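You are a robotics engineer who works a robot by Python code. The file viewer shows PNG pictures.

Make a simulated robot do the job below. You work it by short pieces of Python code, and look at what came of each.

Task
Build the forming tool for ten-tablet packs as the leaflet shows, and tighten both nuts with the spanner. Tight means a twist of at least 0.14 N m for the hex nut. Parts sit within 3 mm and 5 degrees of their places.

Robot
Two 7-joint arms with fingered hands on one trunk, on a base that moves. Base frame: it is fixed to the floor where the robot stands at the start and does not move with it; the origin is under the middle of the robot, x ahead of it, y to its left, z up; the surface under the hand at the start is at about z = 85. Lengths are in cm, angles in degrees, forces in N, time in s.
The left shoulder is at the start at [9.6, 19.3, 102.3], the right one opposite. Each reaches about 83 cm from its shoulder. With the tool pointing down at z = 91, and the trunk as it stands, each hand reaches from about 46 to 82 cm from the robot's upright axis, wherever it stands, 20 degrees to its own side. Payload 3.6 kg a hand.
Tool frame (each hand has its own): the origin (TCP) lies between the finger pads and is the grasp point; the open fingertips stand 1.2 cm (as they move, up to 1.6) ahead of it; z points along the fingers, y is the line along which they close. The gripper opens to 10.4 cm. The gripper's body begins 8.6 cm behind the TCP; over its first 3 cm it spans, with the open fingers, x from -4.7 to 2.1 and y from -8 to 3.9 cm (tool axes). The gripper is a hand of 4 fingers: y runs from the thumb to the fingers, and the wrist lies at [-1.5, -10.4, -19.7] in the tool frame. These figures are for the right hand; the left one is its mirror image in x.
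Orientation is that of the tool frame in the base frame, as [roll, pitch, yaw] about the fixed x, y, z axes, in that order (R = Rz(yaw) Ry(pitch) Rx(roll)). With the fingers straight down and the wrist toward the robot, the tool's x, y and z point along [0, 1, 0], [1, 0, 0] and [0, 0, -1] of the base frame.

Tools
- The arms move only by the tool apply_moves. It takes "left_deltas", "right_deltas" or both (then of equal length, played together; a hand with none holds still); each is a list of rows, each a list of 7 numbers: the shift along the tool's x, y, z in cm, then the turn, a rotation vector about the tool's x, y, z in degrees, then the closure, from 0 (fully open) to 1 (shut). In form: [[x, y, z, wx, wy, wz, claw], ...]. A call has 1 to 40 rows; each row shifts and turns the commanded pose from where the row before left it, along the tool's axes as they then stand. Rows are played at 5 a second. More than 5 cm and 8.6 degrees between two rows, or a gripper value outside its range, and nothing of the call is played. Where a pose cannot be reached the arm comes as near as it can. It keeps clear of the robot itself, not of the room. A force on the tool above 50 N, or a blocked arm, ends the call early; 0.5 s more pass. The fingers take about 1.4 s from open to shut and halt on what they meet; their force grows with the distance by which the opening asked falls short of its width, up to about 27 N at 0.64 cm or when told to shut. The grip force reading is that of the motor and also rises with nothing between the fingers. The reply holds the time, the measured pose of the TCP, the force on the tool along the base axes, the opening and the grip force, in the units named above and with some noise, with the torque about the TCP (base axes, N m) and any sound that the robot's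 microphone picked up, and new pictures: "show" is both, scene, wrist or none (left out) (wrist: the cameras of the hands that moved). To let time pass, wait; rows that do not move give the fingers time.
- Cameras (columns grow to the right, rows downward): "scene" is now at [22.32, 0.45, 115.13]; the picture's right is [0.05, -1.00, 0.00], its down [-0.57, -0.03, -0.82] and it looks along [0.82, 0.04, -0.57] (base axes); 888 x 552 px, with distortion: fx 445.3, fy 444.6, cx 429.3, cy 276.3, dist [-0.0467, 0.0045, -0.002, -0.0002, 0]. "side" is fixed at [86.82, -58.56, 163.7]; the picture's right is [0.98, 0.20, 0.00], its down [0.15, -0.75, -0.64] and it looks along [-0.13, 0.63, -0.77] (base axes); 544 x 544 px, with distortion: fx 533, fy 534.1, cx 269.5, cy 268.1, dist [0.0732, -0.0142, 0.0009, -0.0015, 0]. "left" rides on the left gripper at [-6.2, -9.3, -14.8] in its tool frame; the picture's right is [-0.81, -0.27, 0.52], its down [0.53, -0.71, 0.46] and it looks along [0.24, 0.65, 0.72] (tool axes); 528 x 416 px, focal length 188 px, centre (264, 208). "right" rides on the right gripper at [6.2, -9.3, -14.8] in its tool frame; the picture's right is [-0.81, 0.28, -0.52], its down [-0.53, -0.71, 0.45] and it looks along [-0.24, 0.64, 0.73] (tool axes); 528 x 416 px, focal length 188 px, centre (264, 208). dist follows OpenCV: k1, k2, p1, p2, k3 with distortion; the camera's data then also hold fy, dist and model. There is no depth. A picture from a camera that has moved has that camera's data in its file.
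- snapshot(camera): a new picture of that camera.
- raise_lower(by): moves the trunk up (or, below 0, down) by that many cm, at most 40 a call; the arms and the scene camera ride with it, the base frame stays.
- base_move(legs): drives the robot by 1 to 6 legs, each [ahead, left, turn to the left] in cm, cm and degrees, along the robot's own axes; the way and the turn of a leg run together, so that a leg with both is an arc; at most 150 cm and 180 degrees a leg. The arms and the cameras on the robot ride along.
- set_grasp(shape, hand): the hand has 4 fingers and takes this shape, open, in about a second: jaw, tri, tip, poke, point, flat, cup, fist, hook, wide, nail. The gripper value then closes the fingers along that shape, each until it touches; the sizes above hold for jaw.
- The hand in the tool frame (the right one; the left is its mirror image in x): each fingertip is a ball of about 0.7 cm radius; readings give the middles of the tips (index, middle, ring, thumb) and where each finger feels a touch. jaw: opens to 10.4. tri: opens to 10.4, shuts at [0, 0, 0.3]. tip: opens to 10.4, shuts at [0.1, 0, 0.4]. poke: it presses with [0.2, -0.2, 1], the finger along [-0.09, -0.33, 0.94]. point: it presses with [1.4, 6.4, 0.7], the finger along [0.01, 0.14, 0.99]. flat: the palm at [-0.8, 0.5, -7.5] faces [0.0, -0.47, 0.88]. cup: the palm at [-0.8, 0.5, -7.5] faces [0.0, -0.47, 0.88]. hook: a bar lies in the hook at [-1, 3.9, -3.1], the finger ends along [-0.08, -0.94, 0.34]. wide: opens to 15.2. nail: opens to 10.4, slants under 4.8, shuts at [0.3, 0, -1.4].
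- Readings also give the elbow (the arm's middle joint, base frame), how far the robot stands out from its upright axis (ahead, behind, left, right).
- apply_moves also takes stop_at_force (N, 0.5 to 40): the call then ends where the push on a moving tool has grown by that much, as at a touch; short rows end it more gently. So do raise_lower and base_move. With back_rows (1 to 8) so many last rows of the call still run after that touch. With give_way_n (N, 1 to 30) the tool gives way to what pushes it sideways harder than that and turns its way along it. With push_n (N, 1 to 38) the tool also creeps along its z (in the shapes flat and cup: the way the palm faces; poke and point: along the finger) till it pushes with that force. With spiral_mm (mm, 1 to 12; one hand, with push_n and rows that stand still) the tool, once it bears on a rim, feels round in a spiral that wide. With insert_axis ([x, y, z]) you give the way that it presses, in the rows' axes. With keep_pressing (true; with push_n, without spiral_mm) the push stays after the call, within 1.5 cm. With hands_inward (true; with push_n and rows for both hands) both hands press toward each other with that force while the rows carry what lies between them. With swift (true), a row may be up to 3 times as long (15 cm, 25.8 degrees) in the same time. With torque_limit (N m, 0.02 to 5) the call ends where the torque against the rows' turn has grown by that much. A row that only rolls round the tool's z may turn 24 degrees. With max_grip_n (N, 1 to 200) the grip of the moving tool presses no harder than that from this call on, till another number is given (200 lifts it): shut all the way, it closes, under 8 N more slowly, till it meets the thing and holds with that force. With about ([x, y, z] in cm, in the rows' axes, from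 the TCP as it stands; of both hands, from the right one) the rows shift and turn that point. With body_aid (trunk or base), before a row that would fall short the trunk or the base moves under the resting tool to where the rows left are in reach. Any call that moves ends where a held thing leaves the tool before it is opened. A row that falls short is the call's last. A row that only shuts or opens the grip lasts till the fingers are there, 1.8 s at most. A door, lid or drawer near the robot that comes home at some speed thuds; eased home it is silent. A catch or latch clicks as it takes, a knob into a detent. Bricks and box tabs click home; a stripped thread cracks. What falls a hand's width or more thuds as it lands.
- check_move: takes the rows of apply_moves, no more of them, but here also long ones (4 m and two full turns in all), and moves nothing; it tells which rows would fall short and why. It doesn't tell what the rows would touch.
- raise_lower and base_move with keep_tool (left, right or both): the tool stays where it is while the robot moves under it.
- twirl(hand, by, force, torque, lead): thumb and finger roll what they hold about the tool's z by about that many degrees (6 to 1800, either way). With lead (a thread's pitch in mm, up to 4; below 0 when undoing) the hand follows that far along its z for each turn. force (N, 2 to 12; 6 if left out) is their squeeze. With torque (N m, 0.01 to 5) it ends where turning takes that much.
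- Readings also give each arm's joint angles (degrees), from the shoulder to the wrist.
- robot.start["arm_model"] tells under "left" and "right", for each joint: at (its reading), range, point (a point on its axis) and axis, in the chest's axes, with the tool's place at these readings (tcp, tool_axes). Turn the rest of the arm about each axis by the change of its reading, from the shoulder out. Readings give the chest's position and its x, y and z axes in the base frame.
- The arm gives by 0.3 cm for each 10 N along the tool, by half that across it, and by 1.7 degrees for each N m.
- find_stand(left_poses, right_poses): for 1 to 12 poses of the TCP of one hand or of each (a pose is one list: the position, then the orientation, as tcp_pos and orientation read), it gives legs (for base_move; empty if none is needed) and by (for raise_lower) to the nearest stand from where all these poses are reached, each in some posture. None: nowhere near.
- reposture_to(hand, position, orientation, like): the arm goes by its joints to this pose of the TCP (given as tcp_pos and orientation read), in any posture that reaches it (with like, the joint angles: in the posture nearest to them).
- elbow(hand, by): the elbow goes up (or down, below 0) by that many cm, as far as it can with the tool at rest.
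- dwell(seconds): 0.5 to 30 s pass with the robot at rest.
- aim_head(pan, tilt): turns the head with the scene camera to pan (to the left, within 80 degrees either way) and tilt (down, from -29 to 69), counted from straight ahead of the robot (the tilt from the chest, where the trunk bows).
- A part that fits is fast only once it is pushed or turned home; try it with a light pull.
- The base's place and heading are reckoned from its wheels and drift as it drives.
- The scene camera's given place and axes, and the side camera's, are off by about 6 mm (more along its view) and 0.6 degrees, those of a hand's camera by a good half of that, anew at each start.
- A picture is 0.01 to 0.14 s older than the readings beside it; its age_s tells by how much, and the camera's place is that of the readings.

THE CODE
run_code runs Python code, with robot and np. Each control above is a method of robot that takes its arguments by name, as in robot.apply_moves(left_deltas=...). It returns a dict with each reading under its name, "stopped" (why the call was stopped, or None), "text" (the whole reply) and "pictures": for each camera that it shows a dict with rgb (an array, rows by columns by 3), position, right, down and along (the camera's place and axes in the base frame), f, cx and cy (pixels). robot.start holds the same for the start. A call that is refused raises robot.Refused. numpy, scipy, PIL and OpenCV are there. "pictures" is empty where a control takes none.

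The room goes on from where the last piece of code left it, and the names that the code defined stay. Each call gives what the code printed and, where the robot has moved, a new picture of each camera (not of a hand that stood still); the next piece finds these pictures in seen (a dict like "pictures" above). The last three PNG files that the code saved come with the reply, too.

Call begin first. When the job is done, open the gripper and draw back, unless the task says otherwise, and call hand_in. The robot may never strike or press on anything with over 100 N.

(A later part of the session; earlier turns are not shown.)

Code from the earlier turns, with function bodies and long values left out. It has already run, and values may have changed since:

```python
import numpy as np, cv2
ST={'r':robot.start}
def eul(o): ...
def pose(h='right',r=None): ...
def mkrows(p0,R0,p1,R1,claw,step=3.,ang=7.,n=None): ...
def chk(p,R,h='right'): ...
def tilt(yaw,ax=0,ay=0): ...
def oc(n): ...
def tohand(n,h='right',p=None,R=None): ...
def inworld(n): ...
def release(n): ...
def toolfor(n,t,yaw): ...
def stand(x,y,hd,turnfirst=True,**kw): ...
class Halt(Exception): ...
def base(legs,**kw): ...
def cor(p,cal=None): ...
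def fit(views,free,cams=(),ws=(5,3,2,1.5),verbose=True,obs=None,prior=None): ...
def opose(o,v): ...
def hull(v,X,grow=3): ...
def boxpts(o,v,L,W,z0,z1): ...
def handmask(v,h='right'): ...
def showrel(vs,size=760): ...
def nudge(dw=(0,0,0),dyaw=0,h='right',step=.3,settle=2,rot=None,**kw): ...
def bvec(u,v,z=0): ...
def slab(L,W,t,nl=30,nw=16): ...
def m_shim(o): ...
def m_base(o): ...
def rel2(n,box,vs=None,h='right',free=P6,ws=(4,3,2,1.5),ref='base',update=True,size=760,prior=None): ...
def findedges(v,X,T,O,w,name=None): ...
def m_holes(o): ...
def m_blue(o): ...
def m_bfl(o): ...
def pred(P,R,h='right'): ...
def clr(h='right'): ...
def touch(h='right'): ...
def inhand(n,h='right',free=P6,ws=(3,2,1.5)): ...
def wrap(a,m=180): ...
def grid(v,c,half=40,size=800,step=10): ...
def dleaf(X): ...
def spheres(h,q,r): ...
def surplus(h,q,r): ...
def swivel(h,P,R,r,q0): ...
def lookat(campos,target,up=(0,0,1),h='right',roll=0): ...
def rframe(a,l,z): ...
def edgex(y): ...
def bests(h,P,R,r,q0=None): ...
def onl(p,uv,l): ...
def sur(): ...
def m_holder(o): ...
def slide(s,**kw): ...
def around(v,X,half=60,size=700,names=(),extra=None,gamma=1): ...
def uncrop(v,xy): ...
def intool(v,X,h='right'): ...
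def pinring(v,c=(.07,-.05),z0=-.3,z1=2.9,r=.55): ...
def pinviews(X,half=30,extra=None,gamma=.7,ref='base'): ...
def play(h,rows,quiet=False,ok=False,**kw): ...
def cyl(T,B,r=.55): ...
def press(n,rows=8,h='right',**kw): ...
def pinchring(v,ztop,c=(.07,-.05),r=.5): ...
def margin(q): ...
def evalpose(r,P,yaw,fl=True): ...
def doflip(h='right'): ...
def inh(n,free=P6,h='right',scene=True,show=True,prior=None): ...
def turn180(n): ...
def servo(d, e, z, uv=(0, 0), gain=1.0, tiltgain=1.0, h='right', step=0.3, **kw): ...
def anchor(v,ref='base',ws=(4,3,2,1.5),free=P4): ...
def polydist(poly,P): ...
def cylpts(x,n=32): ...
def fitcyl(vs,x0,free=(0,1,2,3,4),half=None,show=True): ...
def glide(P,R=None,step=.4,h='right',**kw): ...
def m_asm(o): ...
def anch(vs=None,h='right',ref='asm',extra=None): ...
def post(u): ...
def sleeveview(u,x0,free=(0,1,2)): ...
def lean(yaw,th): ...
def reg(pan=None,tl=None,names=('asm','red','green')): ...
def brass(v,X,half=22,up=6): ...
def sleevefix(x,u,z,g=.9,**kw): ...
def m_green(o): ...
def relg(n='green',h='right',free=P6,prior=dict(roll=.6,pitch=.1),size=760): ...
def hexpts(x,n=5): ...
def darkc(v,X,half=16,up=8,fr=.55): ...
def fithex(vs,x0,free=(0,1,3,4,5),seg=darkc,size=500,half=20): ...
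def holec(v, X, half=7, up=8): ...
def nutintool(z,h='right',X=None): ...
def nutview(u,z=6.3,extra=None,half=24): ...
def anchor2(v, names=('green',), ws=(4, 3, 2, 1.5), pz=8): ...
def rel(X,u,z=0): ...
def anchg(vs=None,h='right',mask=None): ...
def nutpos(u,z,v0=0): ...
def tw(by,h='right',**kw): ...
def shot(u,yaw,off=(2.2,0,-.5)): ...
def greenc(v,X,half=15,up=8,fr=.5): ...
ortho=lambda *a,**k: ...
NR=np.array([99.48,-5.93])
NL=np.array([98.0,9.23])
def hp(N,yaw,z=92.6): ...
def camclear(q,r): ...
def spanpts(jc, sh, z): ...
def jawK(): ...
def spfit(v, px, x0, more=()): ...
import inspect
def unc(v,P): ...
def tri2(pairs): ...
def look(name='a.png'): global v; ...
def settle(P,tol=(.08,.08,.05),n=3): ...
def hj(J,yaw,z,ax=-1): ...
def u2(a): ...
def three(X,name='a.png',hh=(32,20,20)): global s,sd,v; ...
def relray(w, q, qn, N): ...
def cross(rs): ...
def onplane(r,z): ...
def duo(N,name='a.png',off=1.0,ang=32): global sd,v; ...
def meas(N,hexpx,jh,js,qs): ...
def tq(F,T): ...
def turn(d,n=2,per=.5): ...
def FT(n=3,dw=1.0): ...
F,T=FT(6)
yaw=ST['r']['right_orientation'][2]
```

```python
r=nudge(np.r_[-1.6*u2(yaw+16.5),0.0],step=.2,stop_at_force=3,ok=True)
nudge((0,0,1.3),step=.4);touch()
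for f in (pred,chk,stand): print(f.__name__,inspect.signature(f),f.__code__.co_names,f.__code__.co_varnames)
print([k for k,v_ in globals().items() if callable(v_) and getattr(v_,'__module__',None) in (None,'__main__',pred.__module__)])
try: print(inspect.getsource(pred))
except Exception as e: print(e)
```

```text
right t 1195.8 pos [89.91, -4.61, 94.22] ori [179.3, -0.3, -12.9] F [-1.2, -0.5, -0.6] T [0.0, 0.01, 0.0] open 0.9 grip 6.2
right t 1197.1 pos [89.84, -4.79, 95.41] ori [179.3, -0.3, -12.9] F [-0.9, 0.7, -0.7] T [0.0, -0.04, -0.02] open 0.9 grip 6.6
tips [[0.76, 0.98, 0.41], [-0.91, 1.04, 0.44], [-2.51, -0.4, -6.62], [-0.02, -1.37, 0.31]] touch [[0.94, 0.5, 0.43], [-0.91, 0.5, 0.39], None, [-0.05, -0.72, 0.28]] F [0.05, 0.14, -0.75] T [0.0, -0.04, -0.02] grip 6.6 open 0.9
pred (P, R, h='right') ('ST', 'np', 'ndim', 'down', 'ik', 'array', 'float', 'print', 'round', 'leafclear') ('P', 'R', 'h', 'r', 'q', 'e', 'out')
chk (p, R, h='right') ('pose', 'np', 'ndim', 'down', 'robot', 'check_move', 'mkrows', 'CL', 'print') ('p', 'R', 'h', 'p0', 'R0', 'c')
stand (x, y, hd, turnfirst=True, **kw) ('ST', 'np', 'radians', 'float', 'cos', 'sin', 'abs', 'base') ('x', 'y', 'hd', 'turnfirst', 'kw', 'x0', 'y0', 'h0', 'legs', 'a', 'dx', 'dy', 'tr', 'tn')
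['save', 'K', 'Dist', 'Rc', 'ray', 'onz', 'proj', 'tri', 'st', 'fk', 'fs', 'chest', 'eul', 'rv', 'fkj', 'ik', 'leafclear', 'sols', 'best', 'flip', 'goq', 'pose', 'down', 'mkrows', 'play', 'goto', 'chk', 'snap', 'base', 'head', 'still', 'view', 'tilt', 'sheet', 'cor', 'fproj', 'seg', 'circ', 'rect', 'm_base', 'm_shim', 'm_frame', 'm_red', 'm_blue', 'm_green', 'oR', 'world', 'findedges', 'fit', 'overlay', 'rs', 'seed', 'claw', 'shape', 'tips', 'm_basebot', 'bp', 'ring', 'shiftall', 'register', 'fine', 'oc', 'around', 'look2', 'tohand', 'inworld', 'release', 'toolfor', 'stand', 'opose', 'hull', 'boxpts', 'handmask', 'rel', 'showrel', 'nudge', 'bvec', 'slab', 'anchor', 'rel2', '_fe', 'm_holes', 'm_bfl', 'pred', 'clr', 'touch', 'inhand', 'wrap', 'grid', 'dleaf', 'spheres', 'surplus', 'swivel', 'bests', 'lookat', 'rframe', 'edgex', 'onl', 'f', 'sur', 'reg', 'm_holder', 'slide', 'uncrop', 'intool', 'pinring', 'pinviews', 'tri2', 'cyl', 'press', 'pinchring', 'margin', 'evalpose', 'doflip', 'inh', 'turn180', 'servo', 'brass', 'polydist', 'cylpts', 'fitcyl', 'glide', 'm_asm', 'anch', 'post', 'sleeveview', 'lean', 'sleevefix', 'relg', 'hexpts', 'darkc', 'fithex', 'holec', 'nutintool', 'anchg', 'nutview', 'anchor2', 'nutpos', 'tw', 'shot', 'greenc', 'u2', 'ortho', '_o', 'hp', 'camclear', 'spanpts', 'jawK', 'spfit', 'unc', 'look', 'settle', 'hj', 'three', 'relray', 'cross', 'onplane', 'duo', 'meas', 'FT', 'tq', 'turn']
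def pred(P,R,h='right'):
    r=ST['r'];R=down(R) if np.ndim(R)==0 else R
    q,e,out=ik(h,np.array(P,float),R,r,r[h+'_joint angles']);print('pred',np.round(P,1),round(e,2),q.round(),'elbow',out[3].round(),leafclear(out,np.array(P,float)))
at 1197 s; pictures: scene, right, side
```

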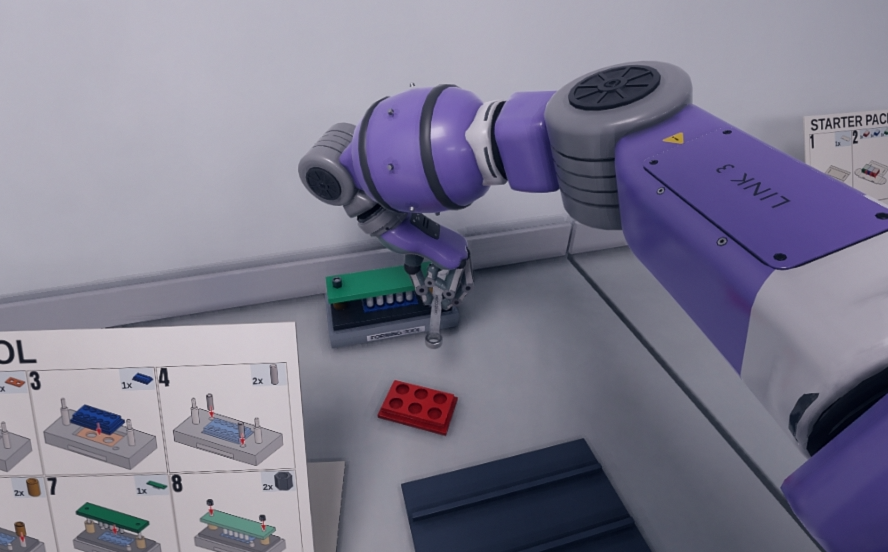

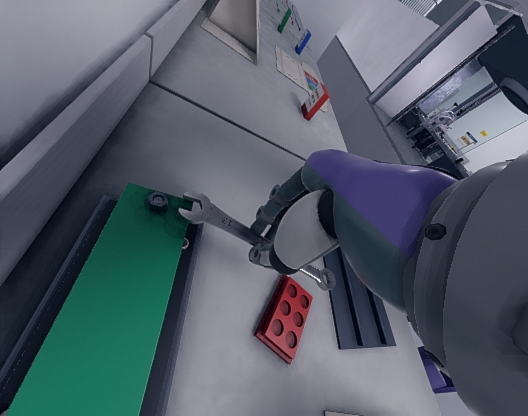

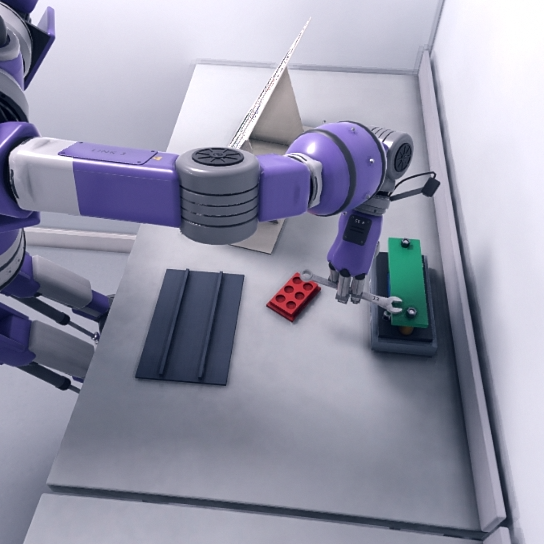

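```python
sur()
JT=np.array([7.2,-.33,.2])
for yw in (36,25,15,5):
    P,Rg=hj(np.array(NL),yw,94.05);pred(P,Rg)
```

```text
q [119.0, 32.1, -112.9, 63.8, 88.3, -108.7, 157.1] elbow [72.21, -14.75, 122.56] surplus [11.99 67.69  8.6  14.62] chest [30.95, 2.84, 121.91]
pred [92.4  4.7 94. ] 0 [ 121.   26. -116.   73.   72.  -92.  128.] elbow [ 72. -12. 123.] [23.5 12.7 14.8 17.3]
pred [91.6  5.9 94. ] 0 [ 119.   21. -115.   65.   76.  -97.  134.] elbow [ 72.  -9. 122.] [20.7 12.1 15.5 17.4]
pred [91.1  7.1 94. ] 0 [ 117.   16. -114.   55.   80. -101.  138.] elbow [ 71.  -6. 121.] [17.8 11.3 16.5 17.9]
pred [90.9  8.3 94. ] 0 [ 115.    9. -113.   42.   84. -105.  140.] elbow [ 70.  -3. 120.] [14.2  9.8 17.9 18.7]
at 1197 s; pictures: none, as the robot has not moved
```

```python
P,Rg=hj(np.array(NL)-3*u2(52.3),36,95.3)
p,R=pose()
print(robot.check_move(right_deltas=mkrows(p,R,P,Rg,1,3,7))['text'][:100])
Rm=tilt(12,-1,0);Pm=(p+P)/2+[-1.2,-1,0.1]
glide(Pm,Rm,step=.7);sur()
glide(P,Rg,step=.7);sur();touch()
duo(NL,off=1.5,ang=52)
```

```text
every row is in reach
right fingertips at the last pose, as now bent (base frame): [[91.7, 2.2, 94.9
right t 1200.7 pos [88.94, -1.98, 95.36] ori [179.0, -0.3, 12.2] F [0.4, 0.1, -0.7] T [0.01, -0.02, 0.0] open 0.55 grip 6.2
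q [120.7, 34.1, -114.5, 78.9, 78.7, -102.8, 146.4] elbow [71.73, -15.94, 123.89] surplus [ 8.47 65.21 13.14 14.72] chest [30.7, 2.75, 122.44]
right t 1203.6 pos [90.5, 2.29, 95.35] ori [178.8, 0.2, 36.0] F [-0.1, 0.8, 0.0] T [-0.01, 0.01, 0.0] open 0.56 grip 6.5
q [121.1, 31.9, -114.9, 81.8, 69.8, -94.8, 130.2] elbow [71.88, -14.92, 124.11] surplus [ 6.39 62.1  15.64 14.6 ] chest [30.69, 2.74, 122.44]
tips [[0.75, 1.04, 0.47], [-0.8, 0.97, 0.37], [-2.51, -0.4, -6.62], [0.02, -1.43, 0.23]] touch [[0.75, 0.47, 0.42], [-0.82, 0.44, 0.41], None, [-0.03, -0.9, 0.36]] F [-0.19, 0.28, -0.58] T [-0.01, 0.01, 0.0] grip 6.5 open 0.56
at 1204 s; pictures: scene, right, side, a.png
```

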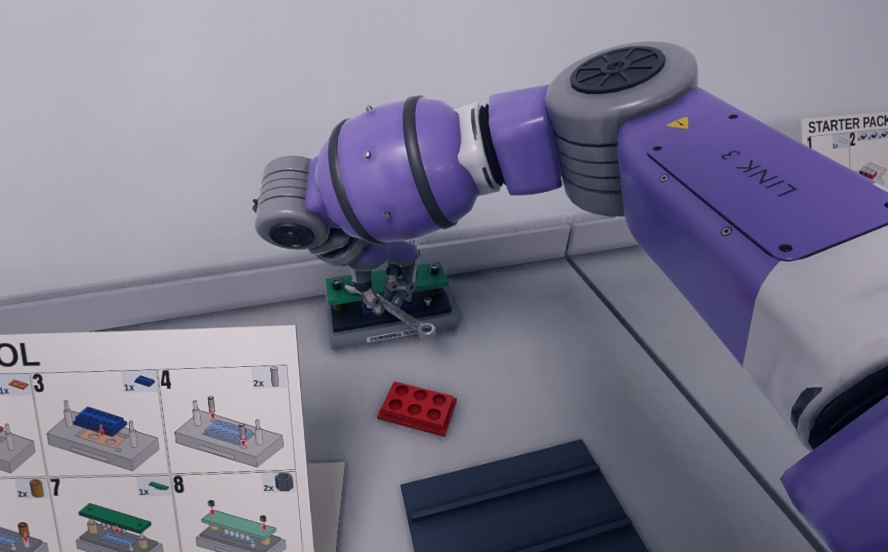

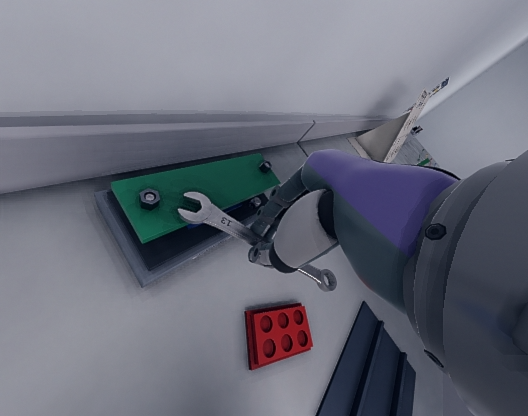

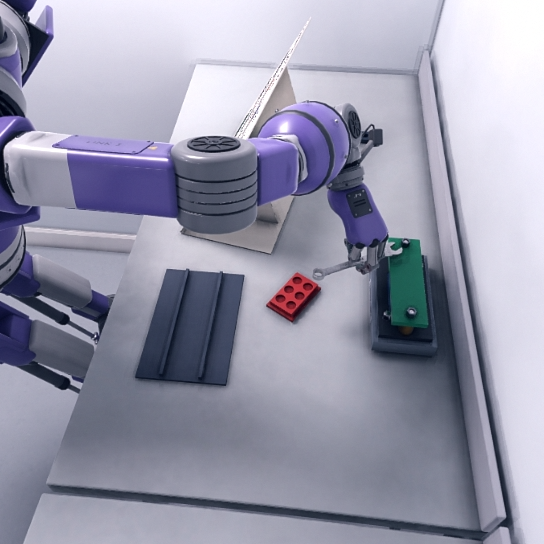

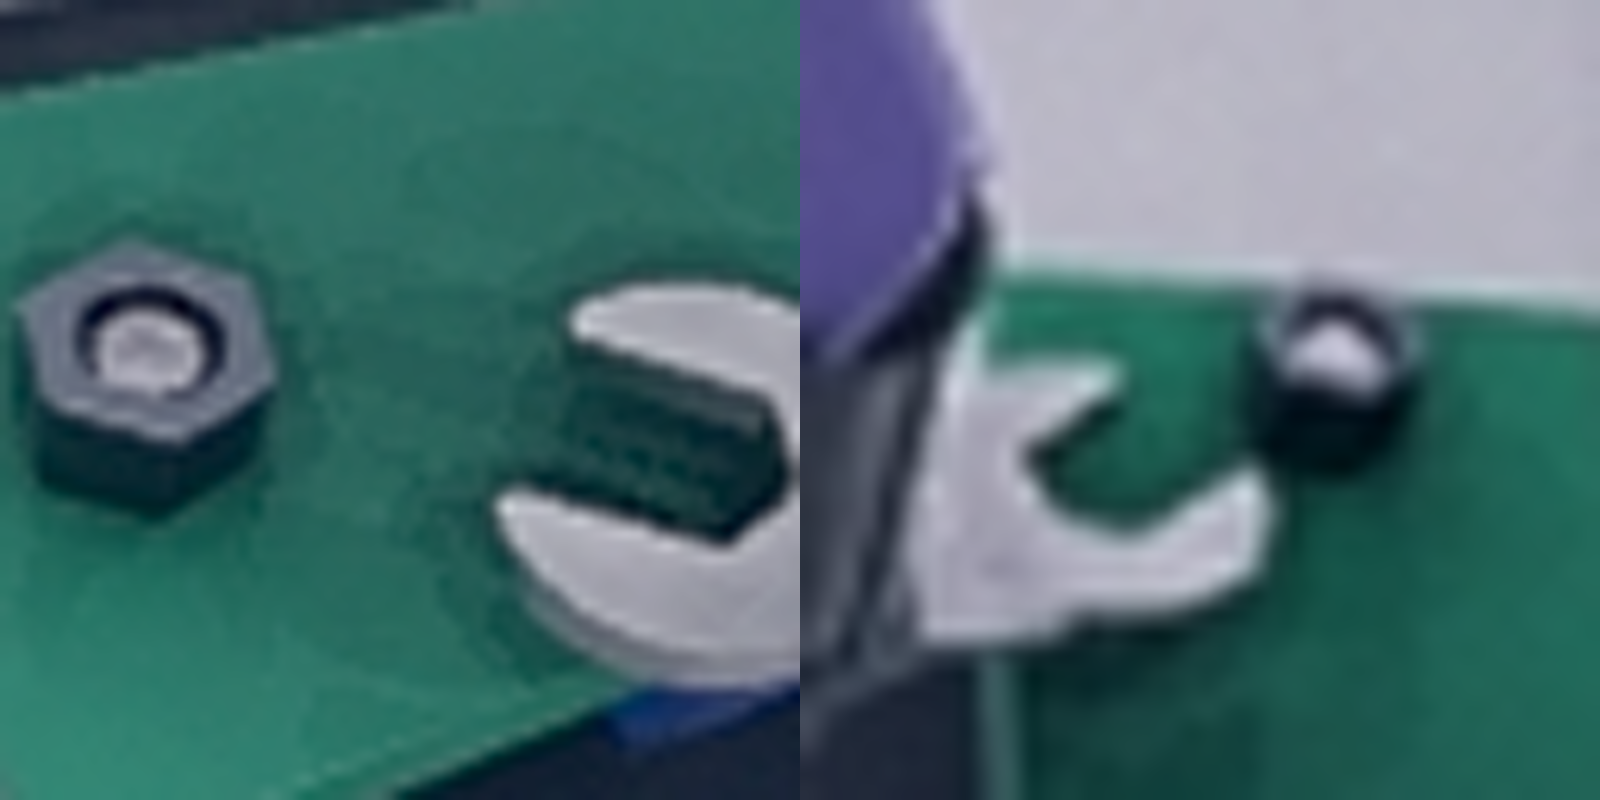

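```python
JW,jd,nd=meas(NL,[(15,309),(130,238),(247,280),(278,381),(180,445),(48,407)],[(497,492),(725,545),(790,478),(768,393),(570,330)],[(320,375),(228,448),(258,512),(342,530),(455,467)],(540,335))
```

```text
nut seen at [98.    9.3  93.92] corner dir 53.5
z rel [0.55 0.67 0.64 0.68 0.55]
jaw dir 56.9 53.3 nut dir 53.5
jaw corners along/left of nut axis
 [[-2.21  0.72]
 [-3.68  0.63]
 [-3.99 -0.03]
 [-3.71 -0.66]
 [-2.34 -0.66]]
at 1204 s; pictures: none, as the robot has not moved
```

```python
p,R=pose();J=p+R@JT
R1=eul([0,0,-1.0])@R
P=J+np.r_[1.2*u2(53.5),0]-R1@JT;P[2]=94.33
glide(P,R1,step=.2,stop_at_force=3,ok=True);touch()
duo(NL,off=1.0,ang=52)
```

```text
right t 1206.0 pos [91.19, 3.38, 94.39] ori [178.6, 0.1, 34.9] F [-1.2, 0.3, -0.8] T [-0.02, 0.03, 0.0] open 0.58 grip 6.3
tips [[0.75, 1.04, 0.47], [-0.84, 1.0, 0.36], [-2.51, -0.4, -6.62], [0.14, -1.45, 0.44]] touch [[0.92, 0.51, 0.44], [-0.74, 0.41, 0.39], None, [0.11, -0.88, 0.44]] F [0.06, -0.14, -0.75] T [-0.02, 0.03, 0.0] grip 6.3 open 0.58
at 1206 s; pictures: scene, right, side, a.png
```

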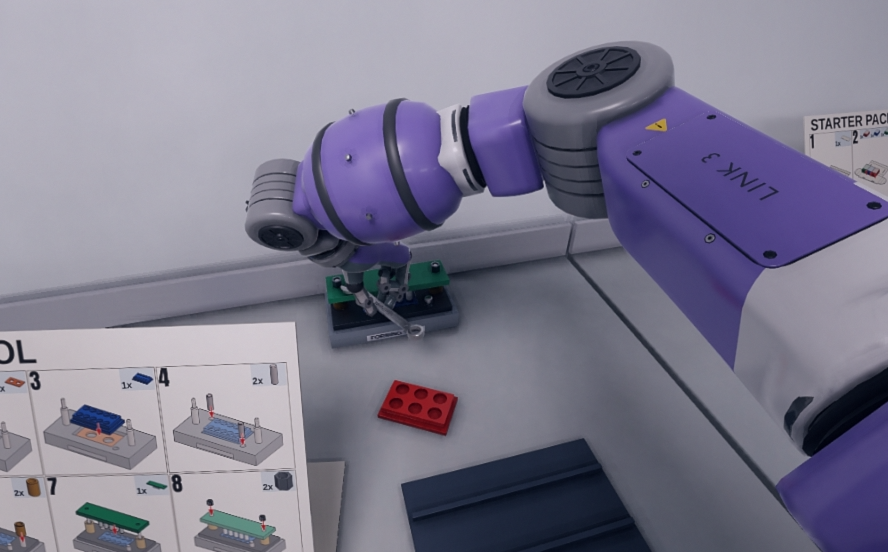

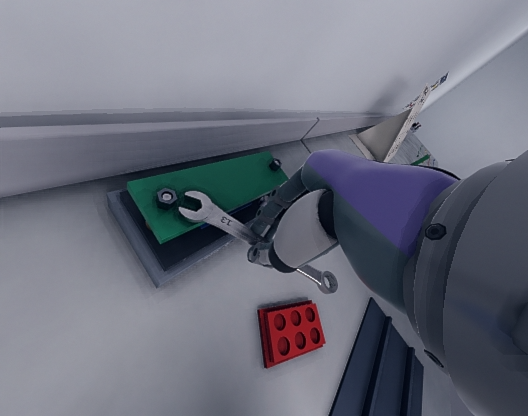

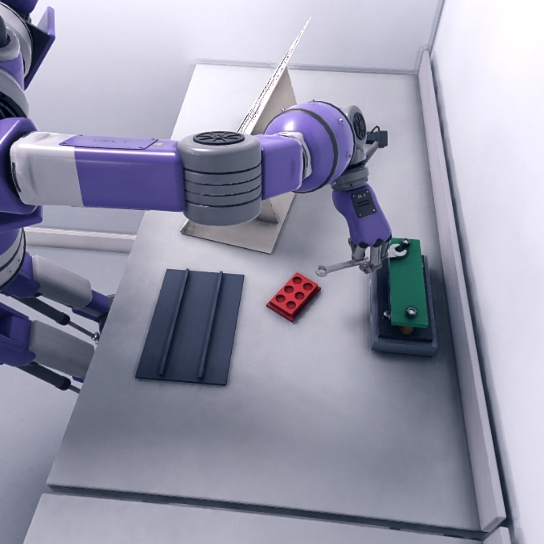

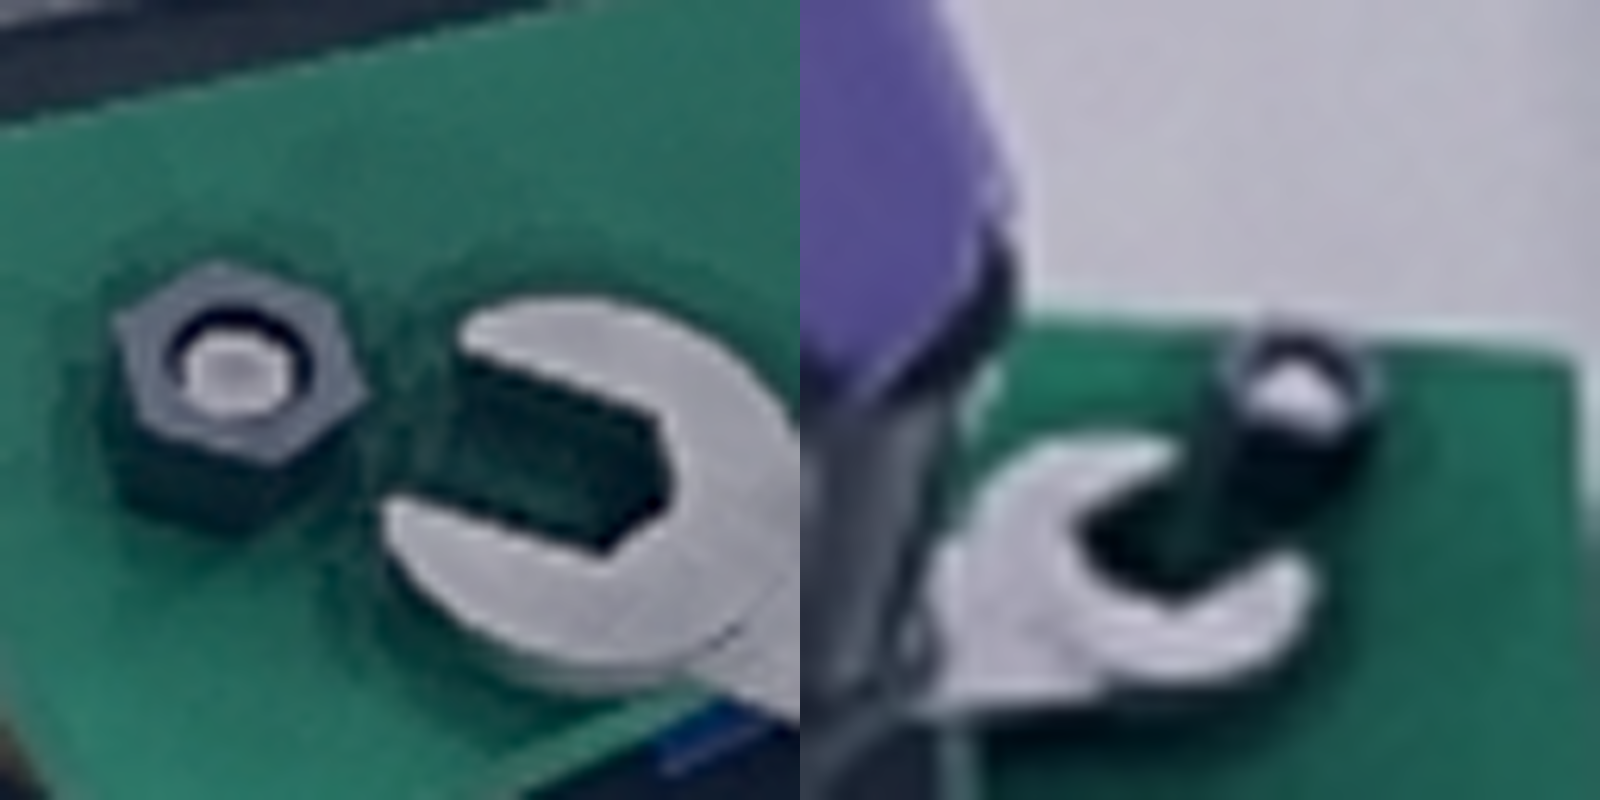

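```python
JW,jd,nd=meas(NL,[(110,324),(219,257),(332,297),(368,398),(272,466),(142,428)],[(383,497),(607,556),(675,495),(655,408),(460,345)],[(378,452),(275,525),(300,585),(378,605),(495,550)],(502,376))
```

```text
nut seen at [98.01  9.31 93.92] corner dir 52.1
z rel [-0.54 -0.45 -0.45 -0.4  -0.57]
jaw dir 54.1 52.1 nut dir 52.1
jaw corners along/left of nut axis
 [[-1.05  0.39]
 [-2.53  0.35]
 [-2.87 -0.29]
 [-2.59 -0.95]
 [-1.22 -0.95]]
at 1206 s; pictures: none, as the robot has not moved
```

```python
nudge(np.r_[.26*u2(142.5)+.15*u2(52.5),0.05],step=.1,stop_at_force=3,ok=True);touch()
duo(NL,off=1.0,ang=52)
```

```text
right t 1207.4 pos [91.01, 3.55, 94.4] ori [178.6, 0.1, 34.9] F [0.0, -0.1, -0.1] T [0.04, -0.01, -0.02] open 0.58 grip 6.4
tips [[0.75, 1.04, 0.47], [-0.84, 1.0, 0.36], [-2.51, -0.4, -6.62], [0.14, -1.45, 0.44]] touch [[0.89, 0.54, 0.52], [-0.85, 0.4, 0.44], None, [0.02, -0.86, 0.42]] F [-0.37, -0.01, -0.77] T [0.04, -0.01, -0.02] grip 6.4 open 0.58
at 1207 s; pictures: scene, right, side, a.png
```

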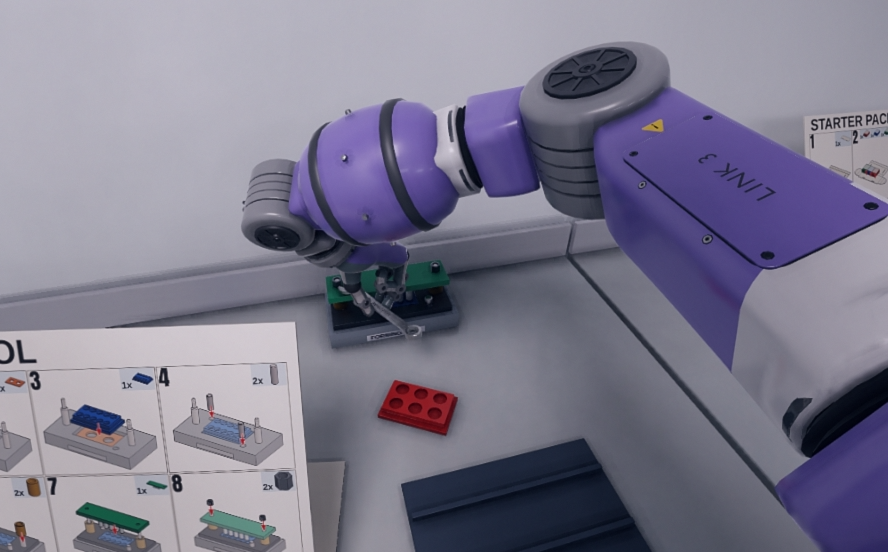

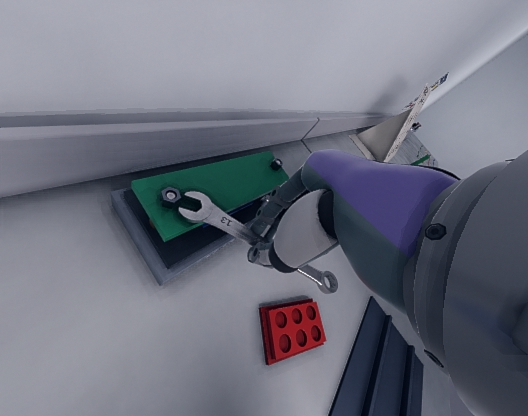

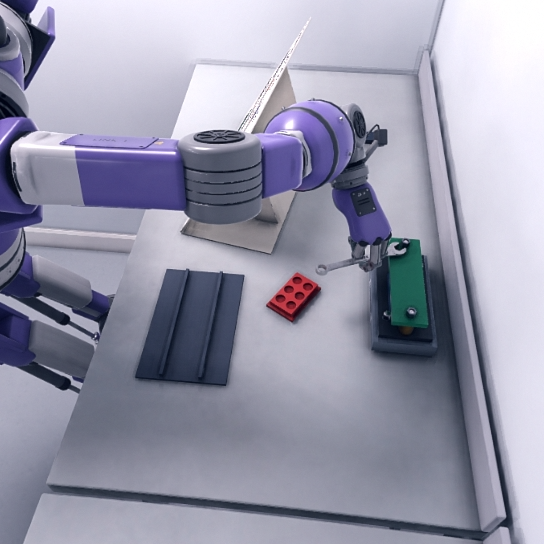

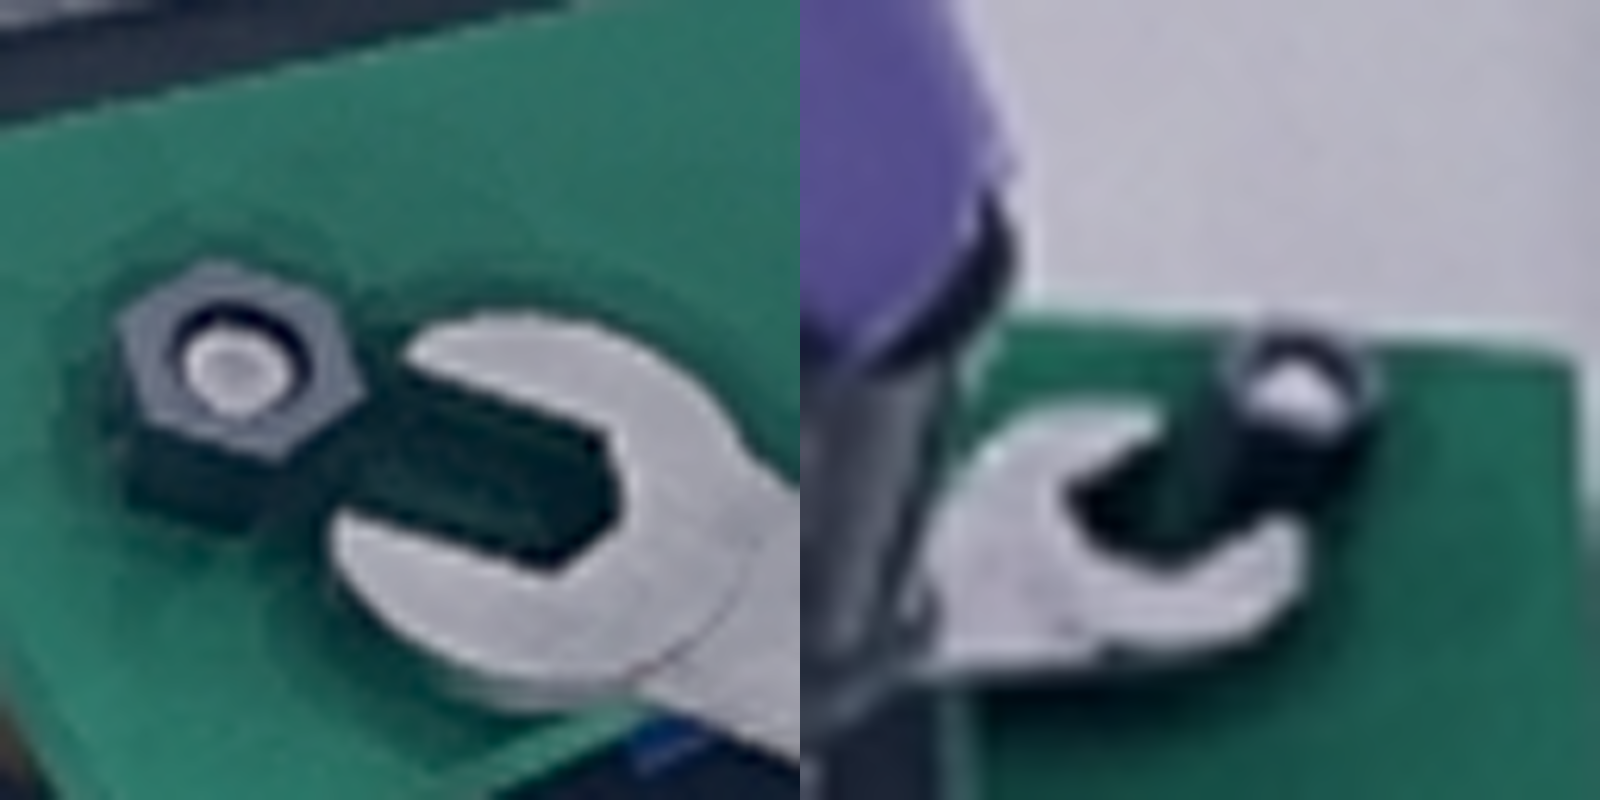

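```python
JW,jd,nd=meas(NL,[(112,322),(219,257),(332,294),(368,394),(275,462),(142,426)],[(332,512),(556,573),(625,512),(605,428),(405,358)],[(365,420),(258,492),(288,552),(370,572),(485,515)],(502,376))
lat=(JW[[0,1,3,4],:2]@u2(nd+90)).mean();print('lat',lat)
if abs(lat)<.15:
    r=nudge(np.r_[1.1*u2(52.7)-lat*u2(142.7),0],step=.1,stop_at_force=2.5,ok=True);touch()
    duo(NL,off=.5,ang=52)
```

```text
nut seen at [98.01  9.29 93.92] corner dir 52.5
z rel [-0.51 -0.42 -0.42 -0.38 -0.52]
jaw dir 53.4 50.3 nut dir 52.5
jaw corners along/left of nut axis
 [[-0.81  0.67]
 [-2.29  0.65]
 [-2.64  0.01]
 [-2.37 -0.63]
 [-0.95 -0.69]]
lat 4.260825689603176e-05
right t 1210.4 pos [91.67, 4.58, 94.47] ori [178.7, 0.3, 34.8] F [-0.1, -0.1, -2.0] T [-0.02, 0.01, -0.03] open 0.75 grip 6.0
tips [[0.89, 1.1, 0.37], [-0.84, 1.0, 0.36], [-2.51, -0.4, -6.62], [-0.02, -1.4, 0.29]] touch [[1.05, 0.65, 0.39], [-0.96, 0.43, 0.44], None, [0.03, -0.78, 0.32]] F [-0.22, -0.38, -0.98] T [-0.02, 0.01, -0.03] grip 6.0 open 0.75
at 1210 s; pictures: scene, right, side, a.png
```

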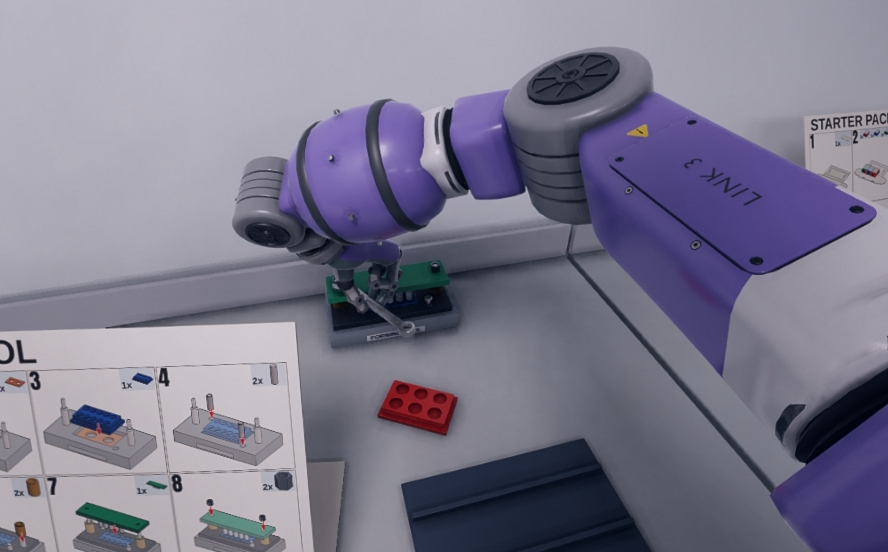

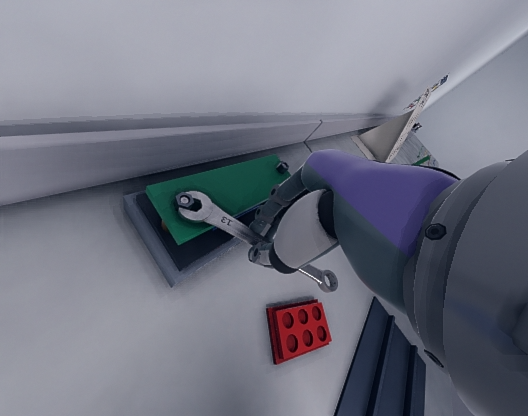

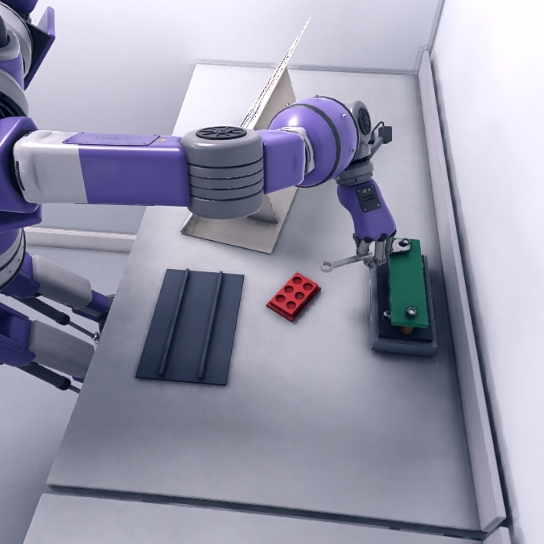

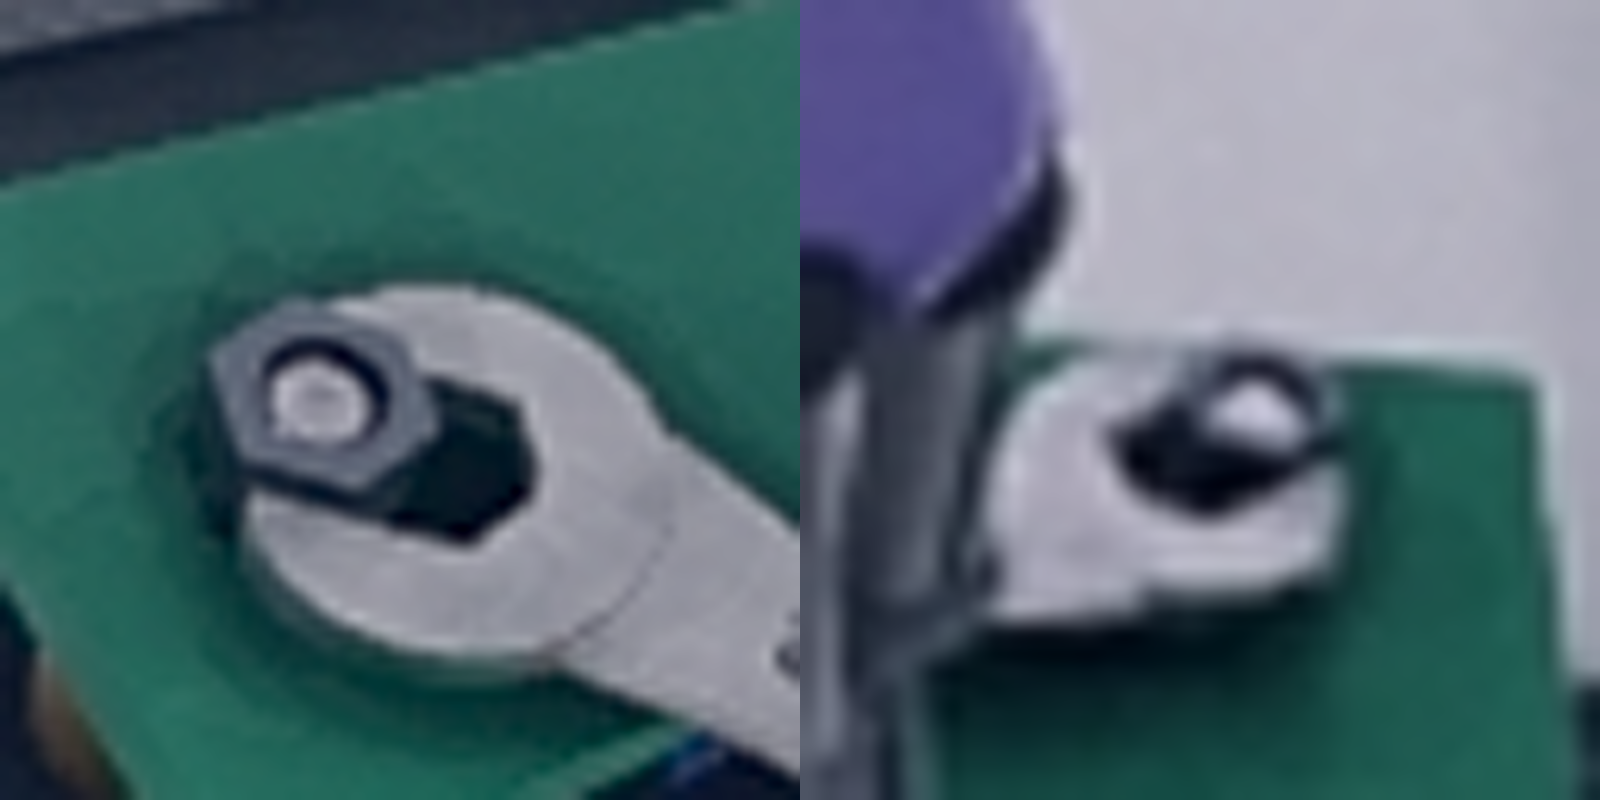

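```python
F0,T0=FT(6);print('baseline',F0,T0)
r=nudge(np.r_[.68*u2(52.7),-.05],step=.08,stop_at_force=2.5,ok=True);touch()
duo(NL,off=.2,ang=52)
p,R=pose();print('nut in tool',R.T@(np.r_[98.01,9.29,94.1]-p))
```

```text
baseline [ 0.22 -0.52 -0.84] [-0.02  0.01 -0.01]
STOPPED: stopped in row 4 (right hand): the force on the tool changed by as much as was asked; the commanded pose now lies on the row's line, as far along as the tool got
right t 1214.7 pos [91.87, 4.52, 94.31] ori [178.7, 0.2, 35.0] F [-1.2, -1.5, -0.4] T [-0.03, -0.01, -0.04] open 0.76 grip 6.5
tips [[0.8, 1.17, 0.4], [-0.82, 1.0, 0.41], [-2.51, -0.4, -6.62], [-0.02, -1.4, 0.29]] touch [[0.87, 0.59, 0.46], [-0.81, 0.41, 0.37], None, [-0.01, -0.88, 0.28]] F None T [-0.03, -0.01, -0.04] grip 6.5 open 0.76
nut in tool [ 7.77 -0.39  0.17]
at 1215 s; pictures: scene, side, a.png
```

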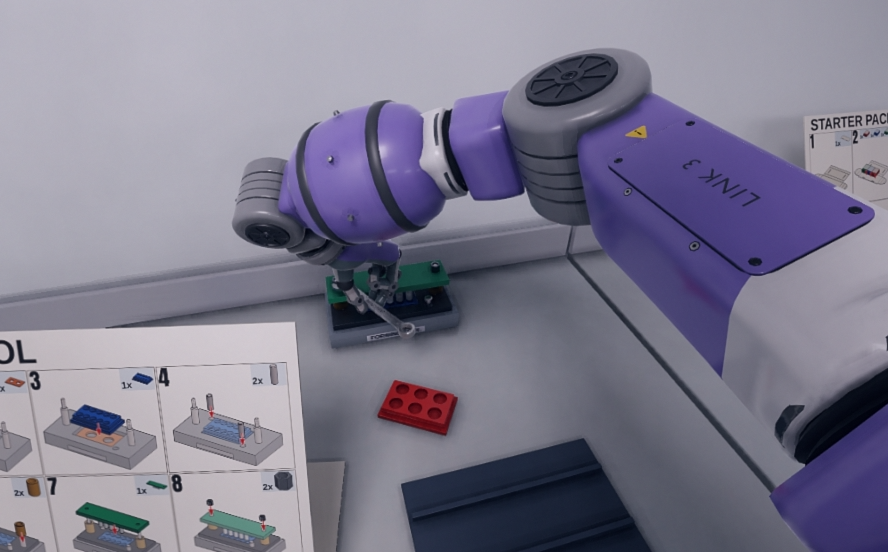

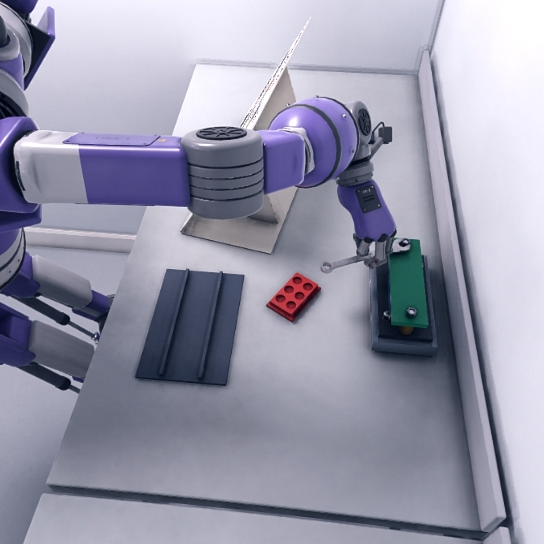

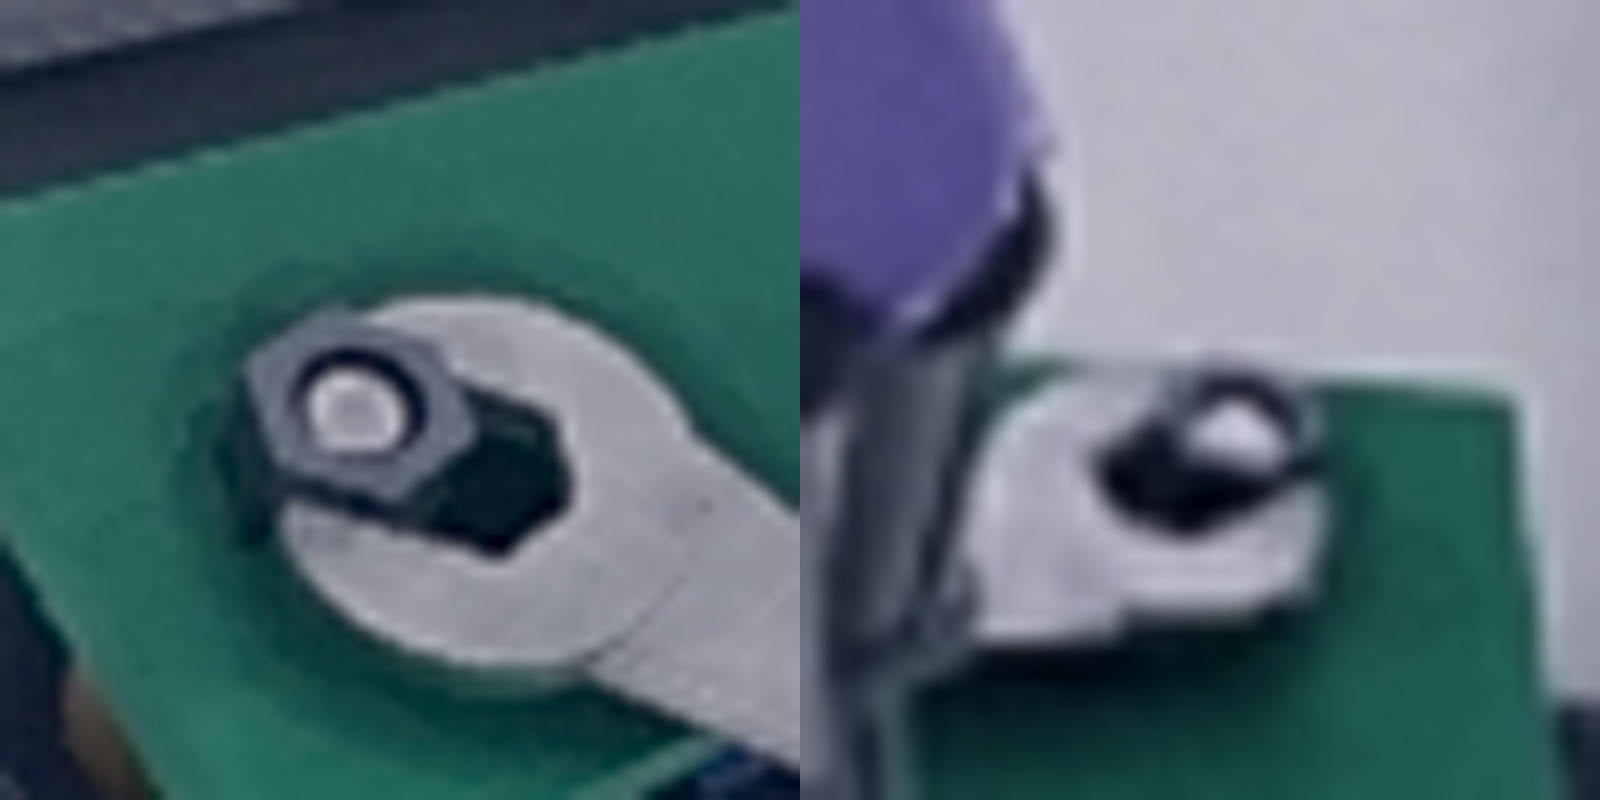

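```python
F0=np.array([-.05,0,-.8]);T0=np.array([0,0,0.])
AB=np.array([7.8,-.4,.3])
turn(-1.2,n=2)
r=nudge(np.r_[.6*u2(52.7),0],step=.08,stop_at_force=3,ok=True);touch()
duo(NL,off=.2,ang=52)
p,R=pose();print('nut in tool',R.T@(np.r_[98.01,9.29,94.1]-p))
```

```text
yaw 36.1 pos [92.    4.6  94.47] F tool [-0.62  0.2   0.69] Tz -0.015 torque -0.001 touch [[0.86, 0.7, 0.41], [-0.77, 0.49, 0.45], None, [-0.02, -0.75, 0.23]]
right t 1218.8 pos [92.21, 4.93, 94.43] ori [178.7, 0.1, 36.1] F [-0.1, -0.8, -0.5] T [0.0, 0.01, -0.04] open 0.7 grip 6.2
tips [[0.8, 1.17, 0.4], [-0.92, 1.04, 0.42], [-2.51, -0.4, -6.62], [-0.02, -1.4, 0.29]] touch [[0.89, 0.63, 0.38], [-0.88, 0.45, 0.45], None, [0.04, -0.88, 0.34]] F [-0.38, -0.39, -0.32] T [0.0, 0.01, -0.04] grip 6.2 open 0.7
nut in tool [ 7.26 -0.11  0.31]
at 1219 s; pictures: scene, right, side, a.png
```

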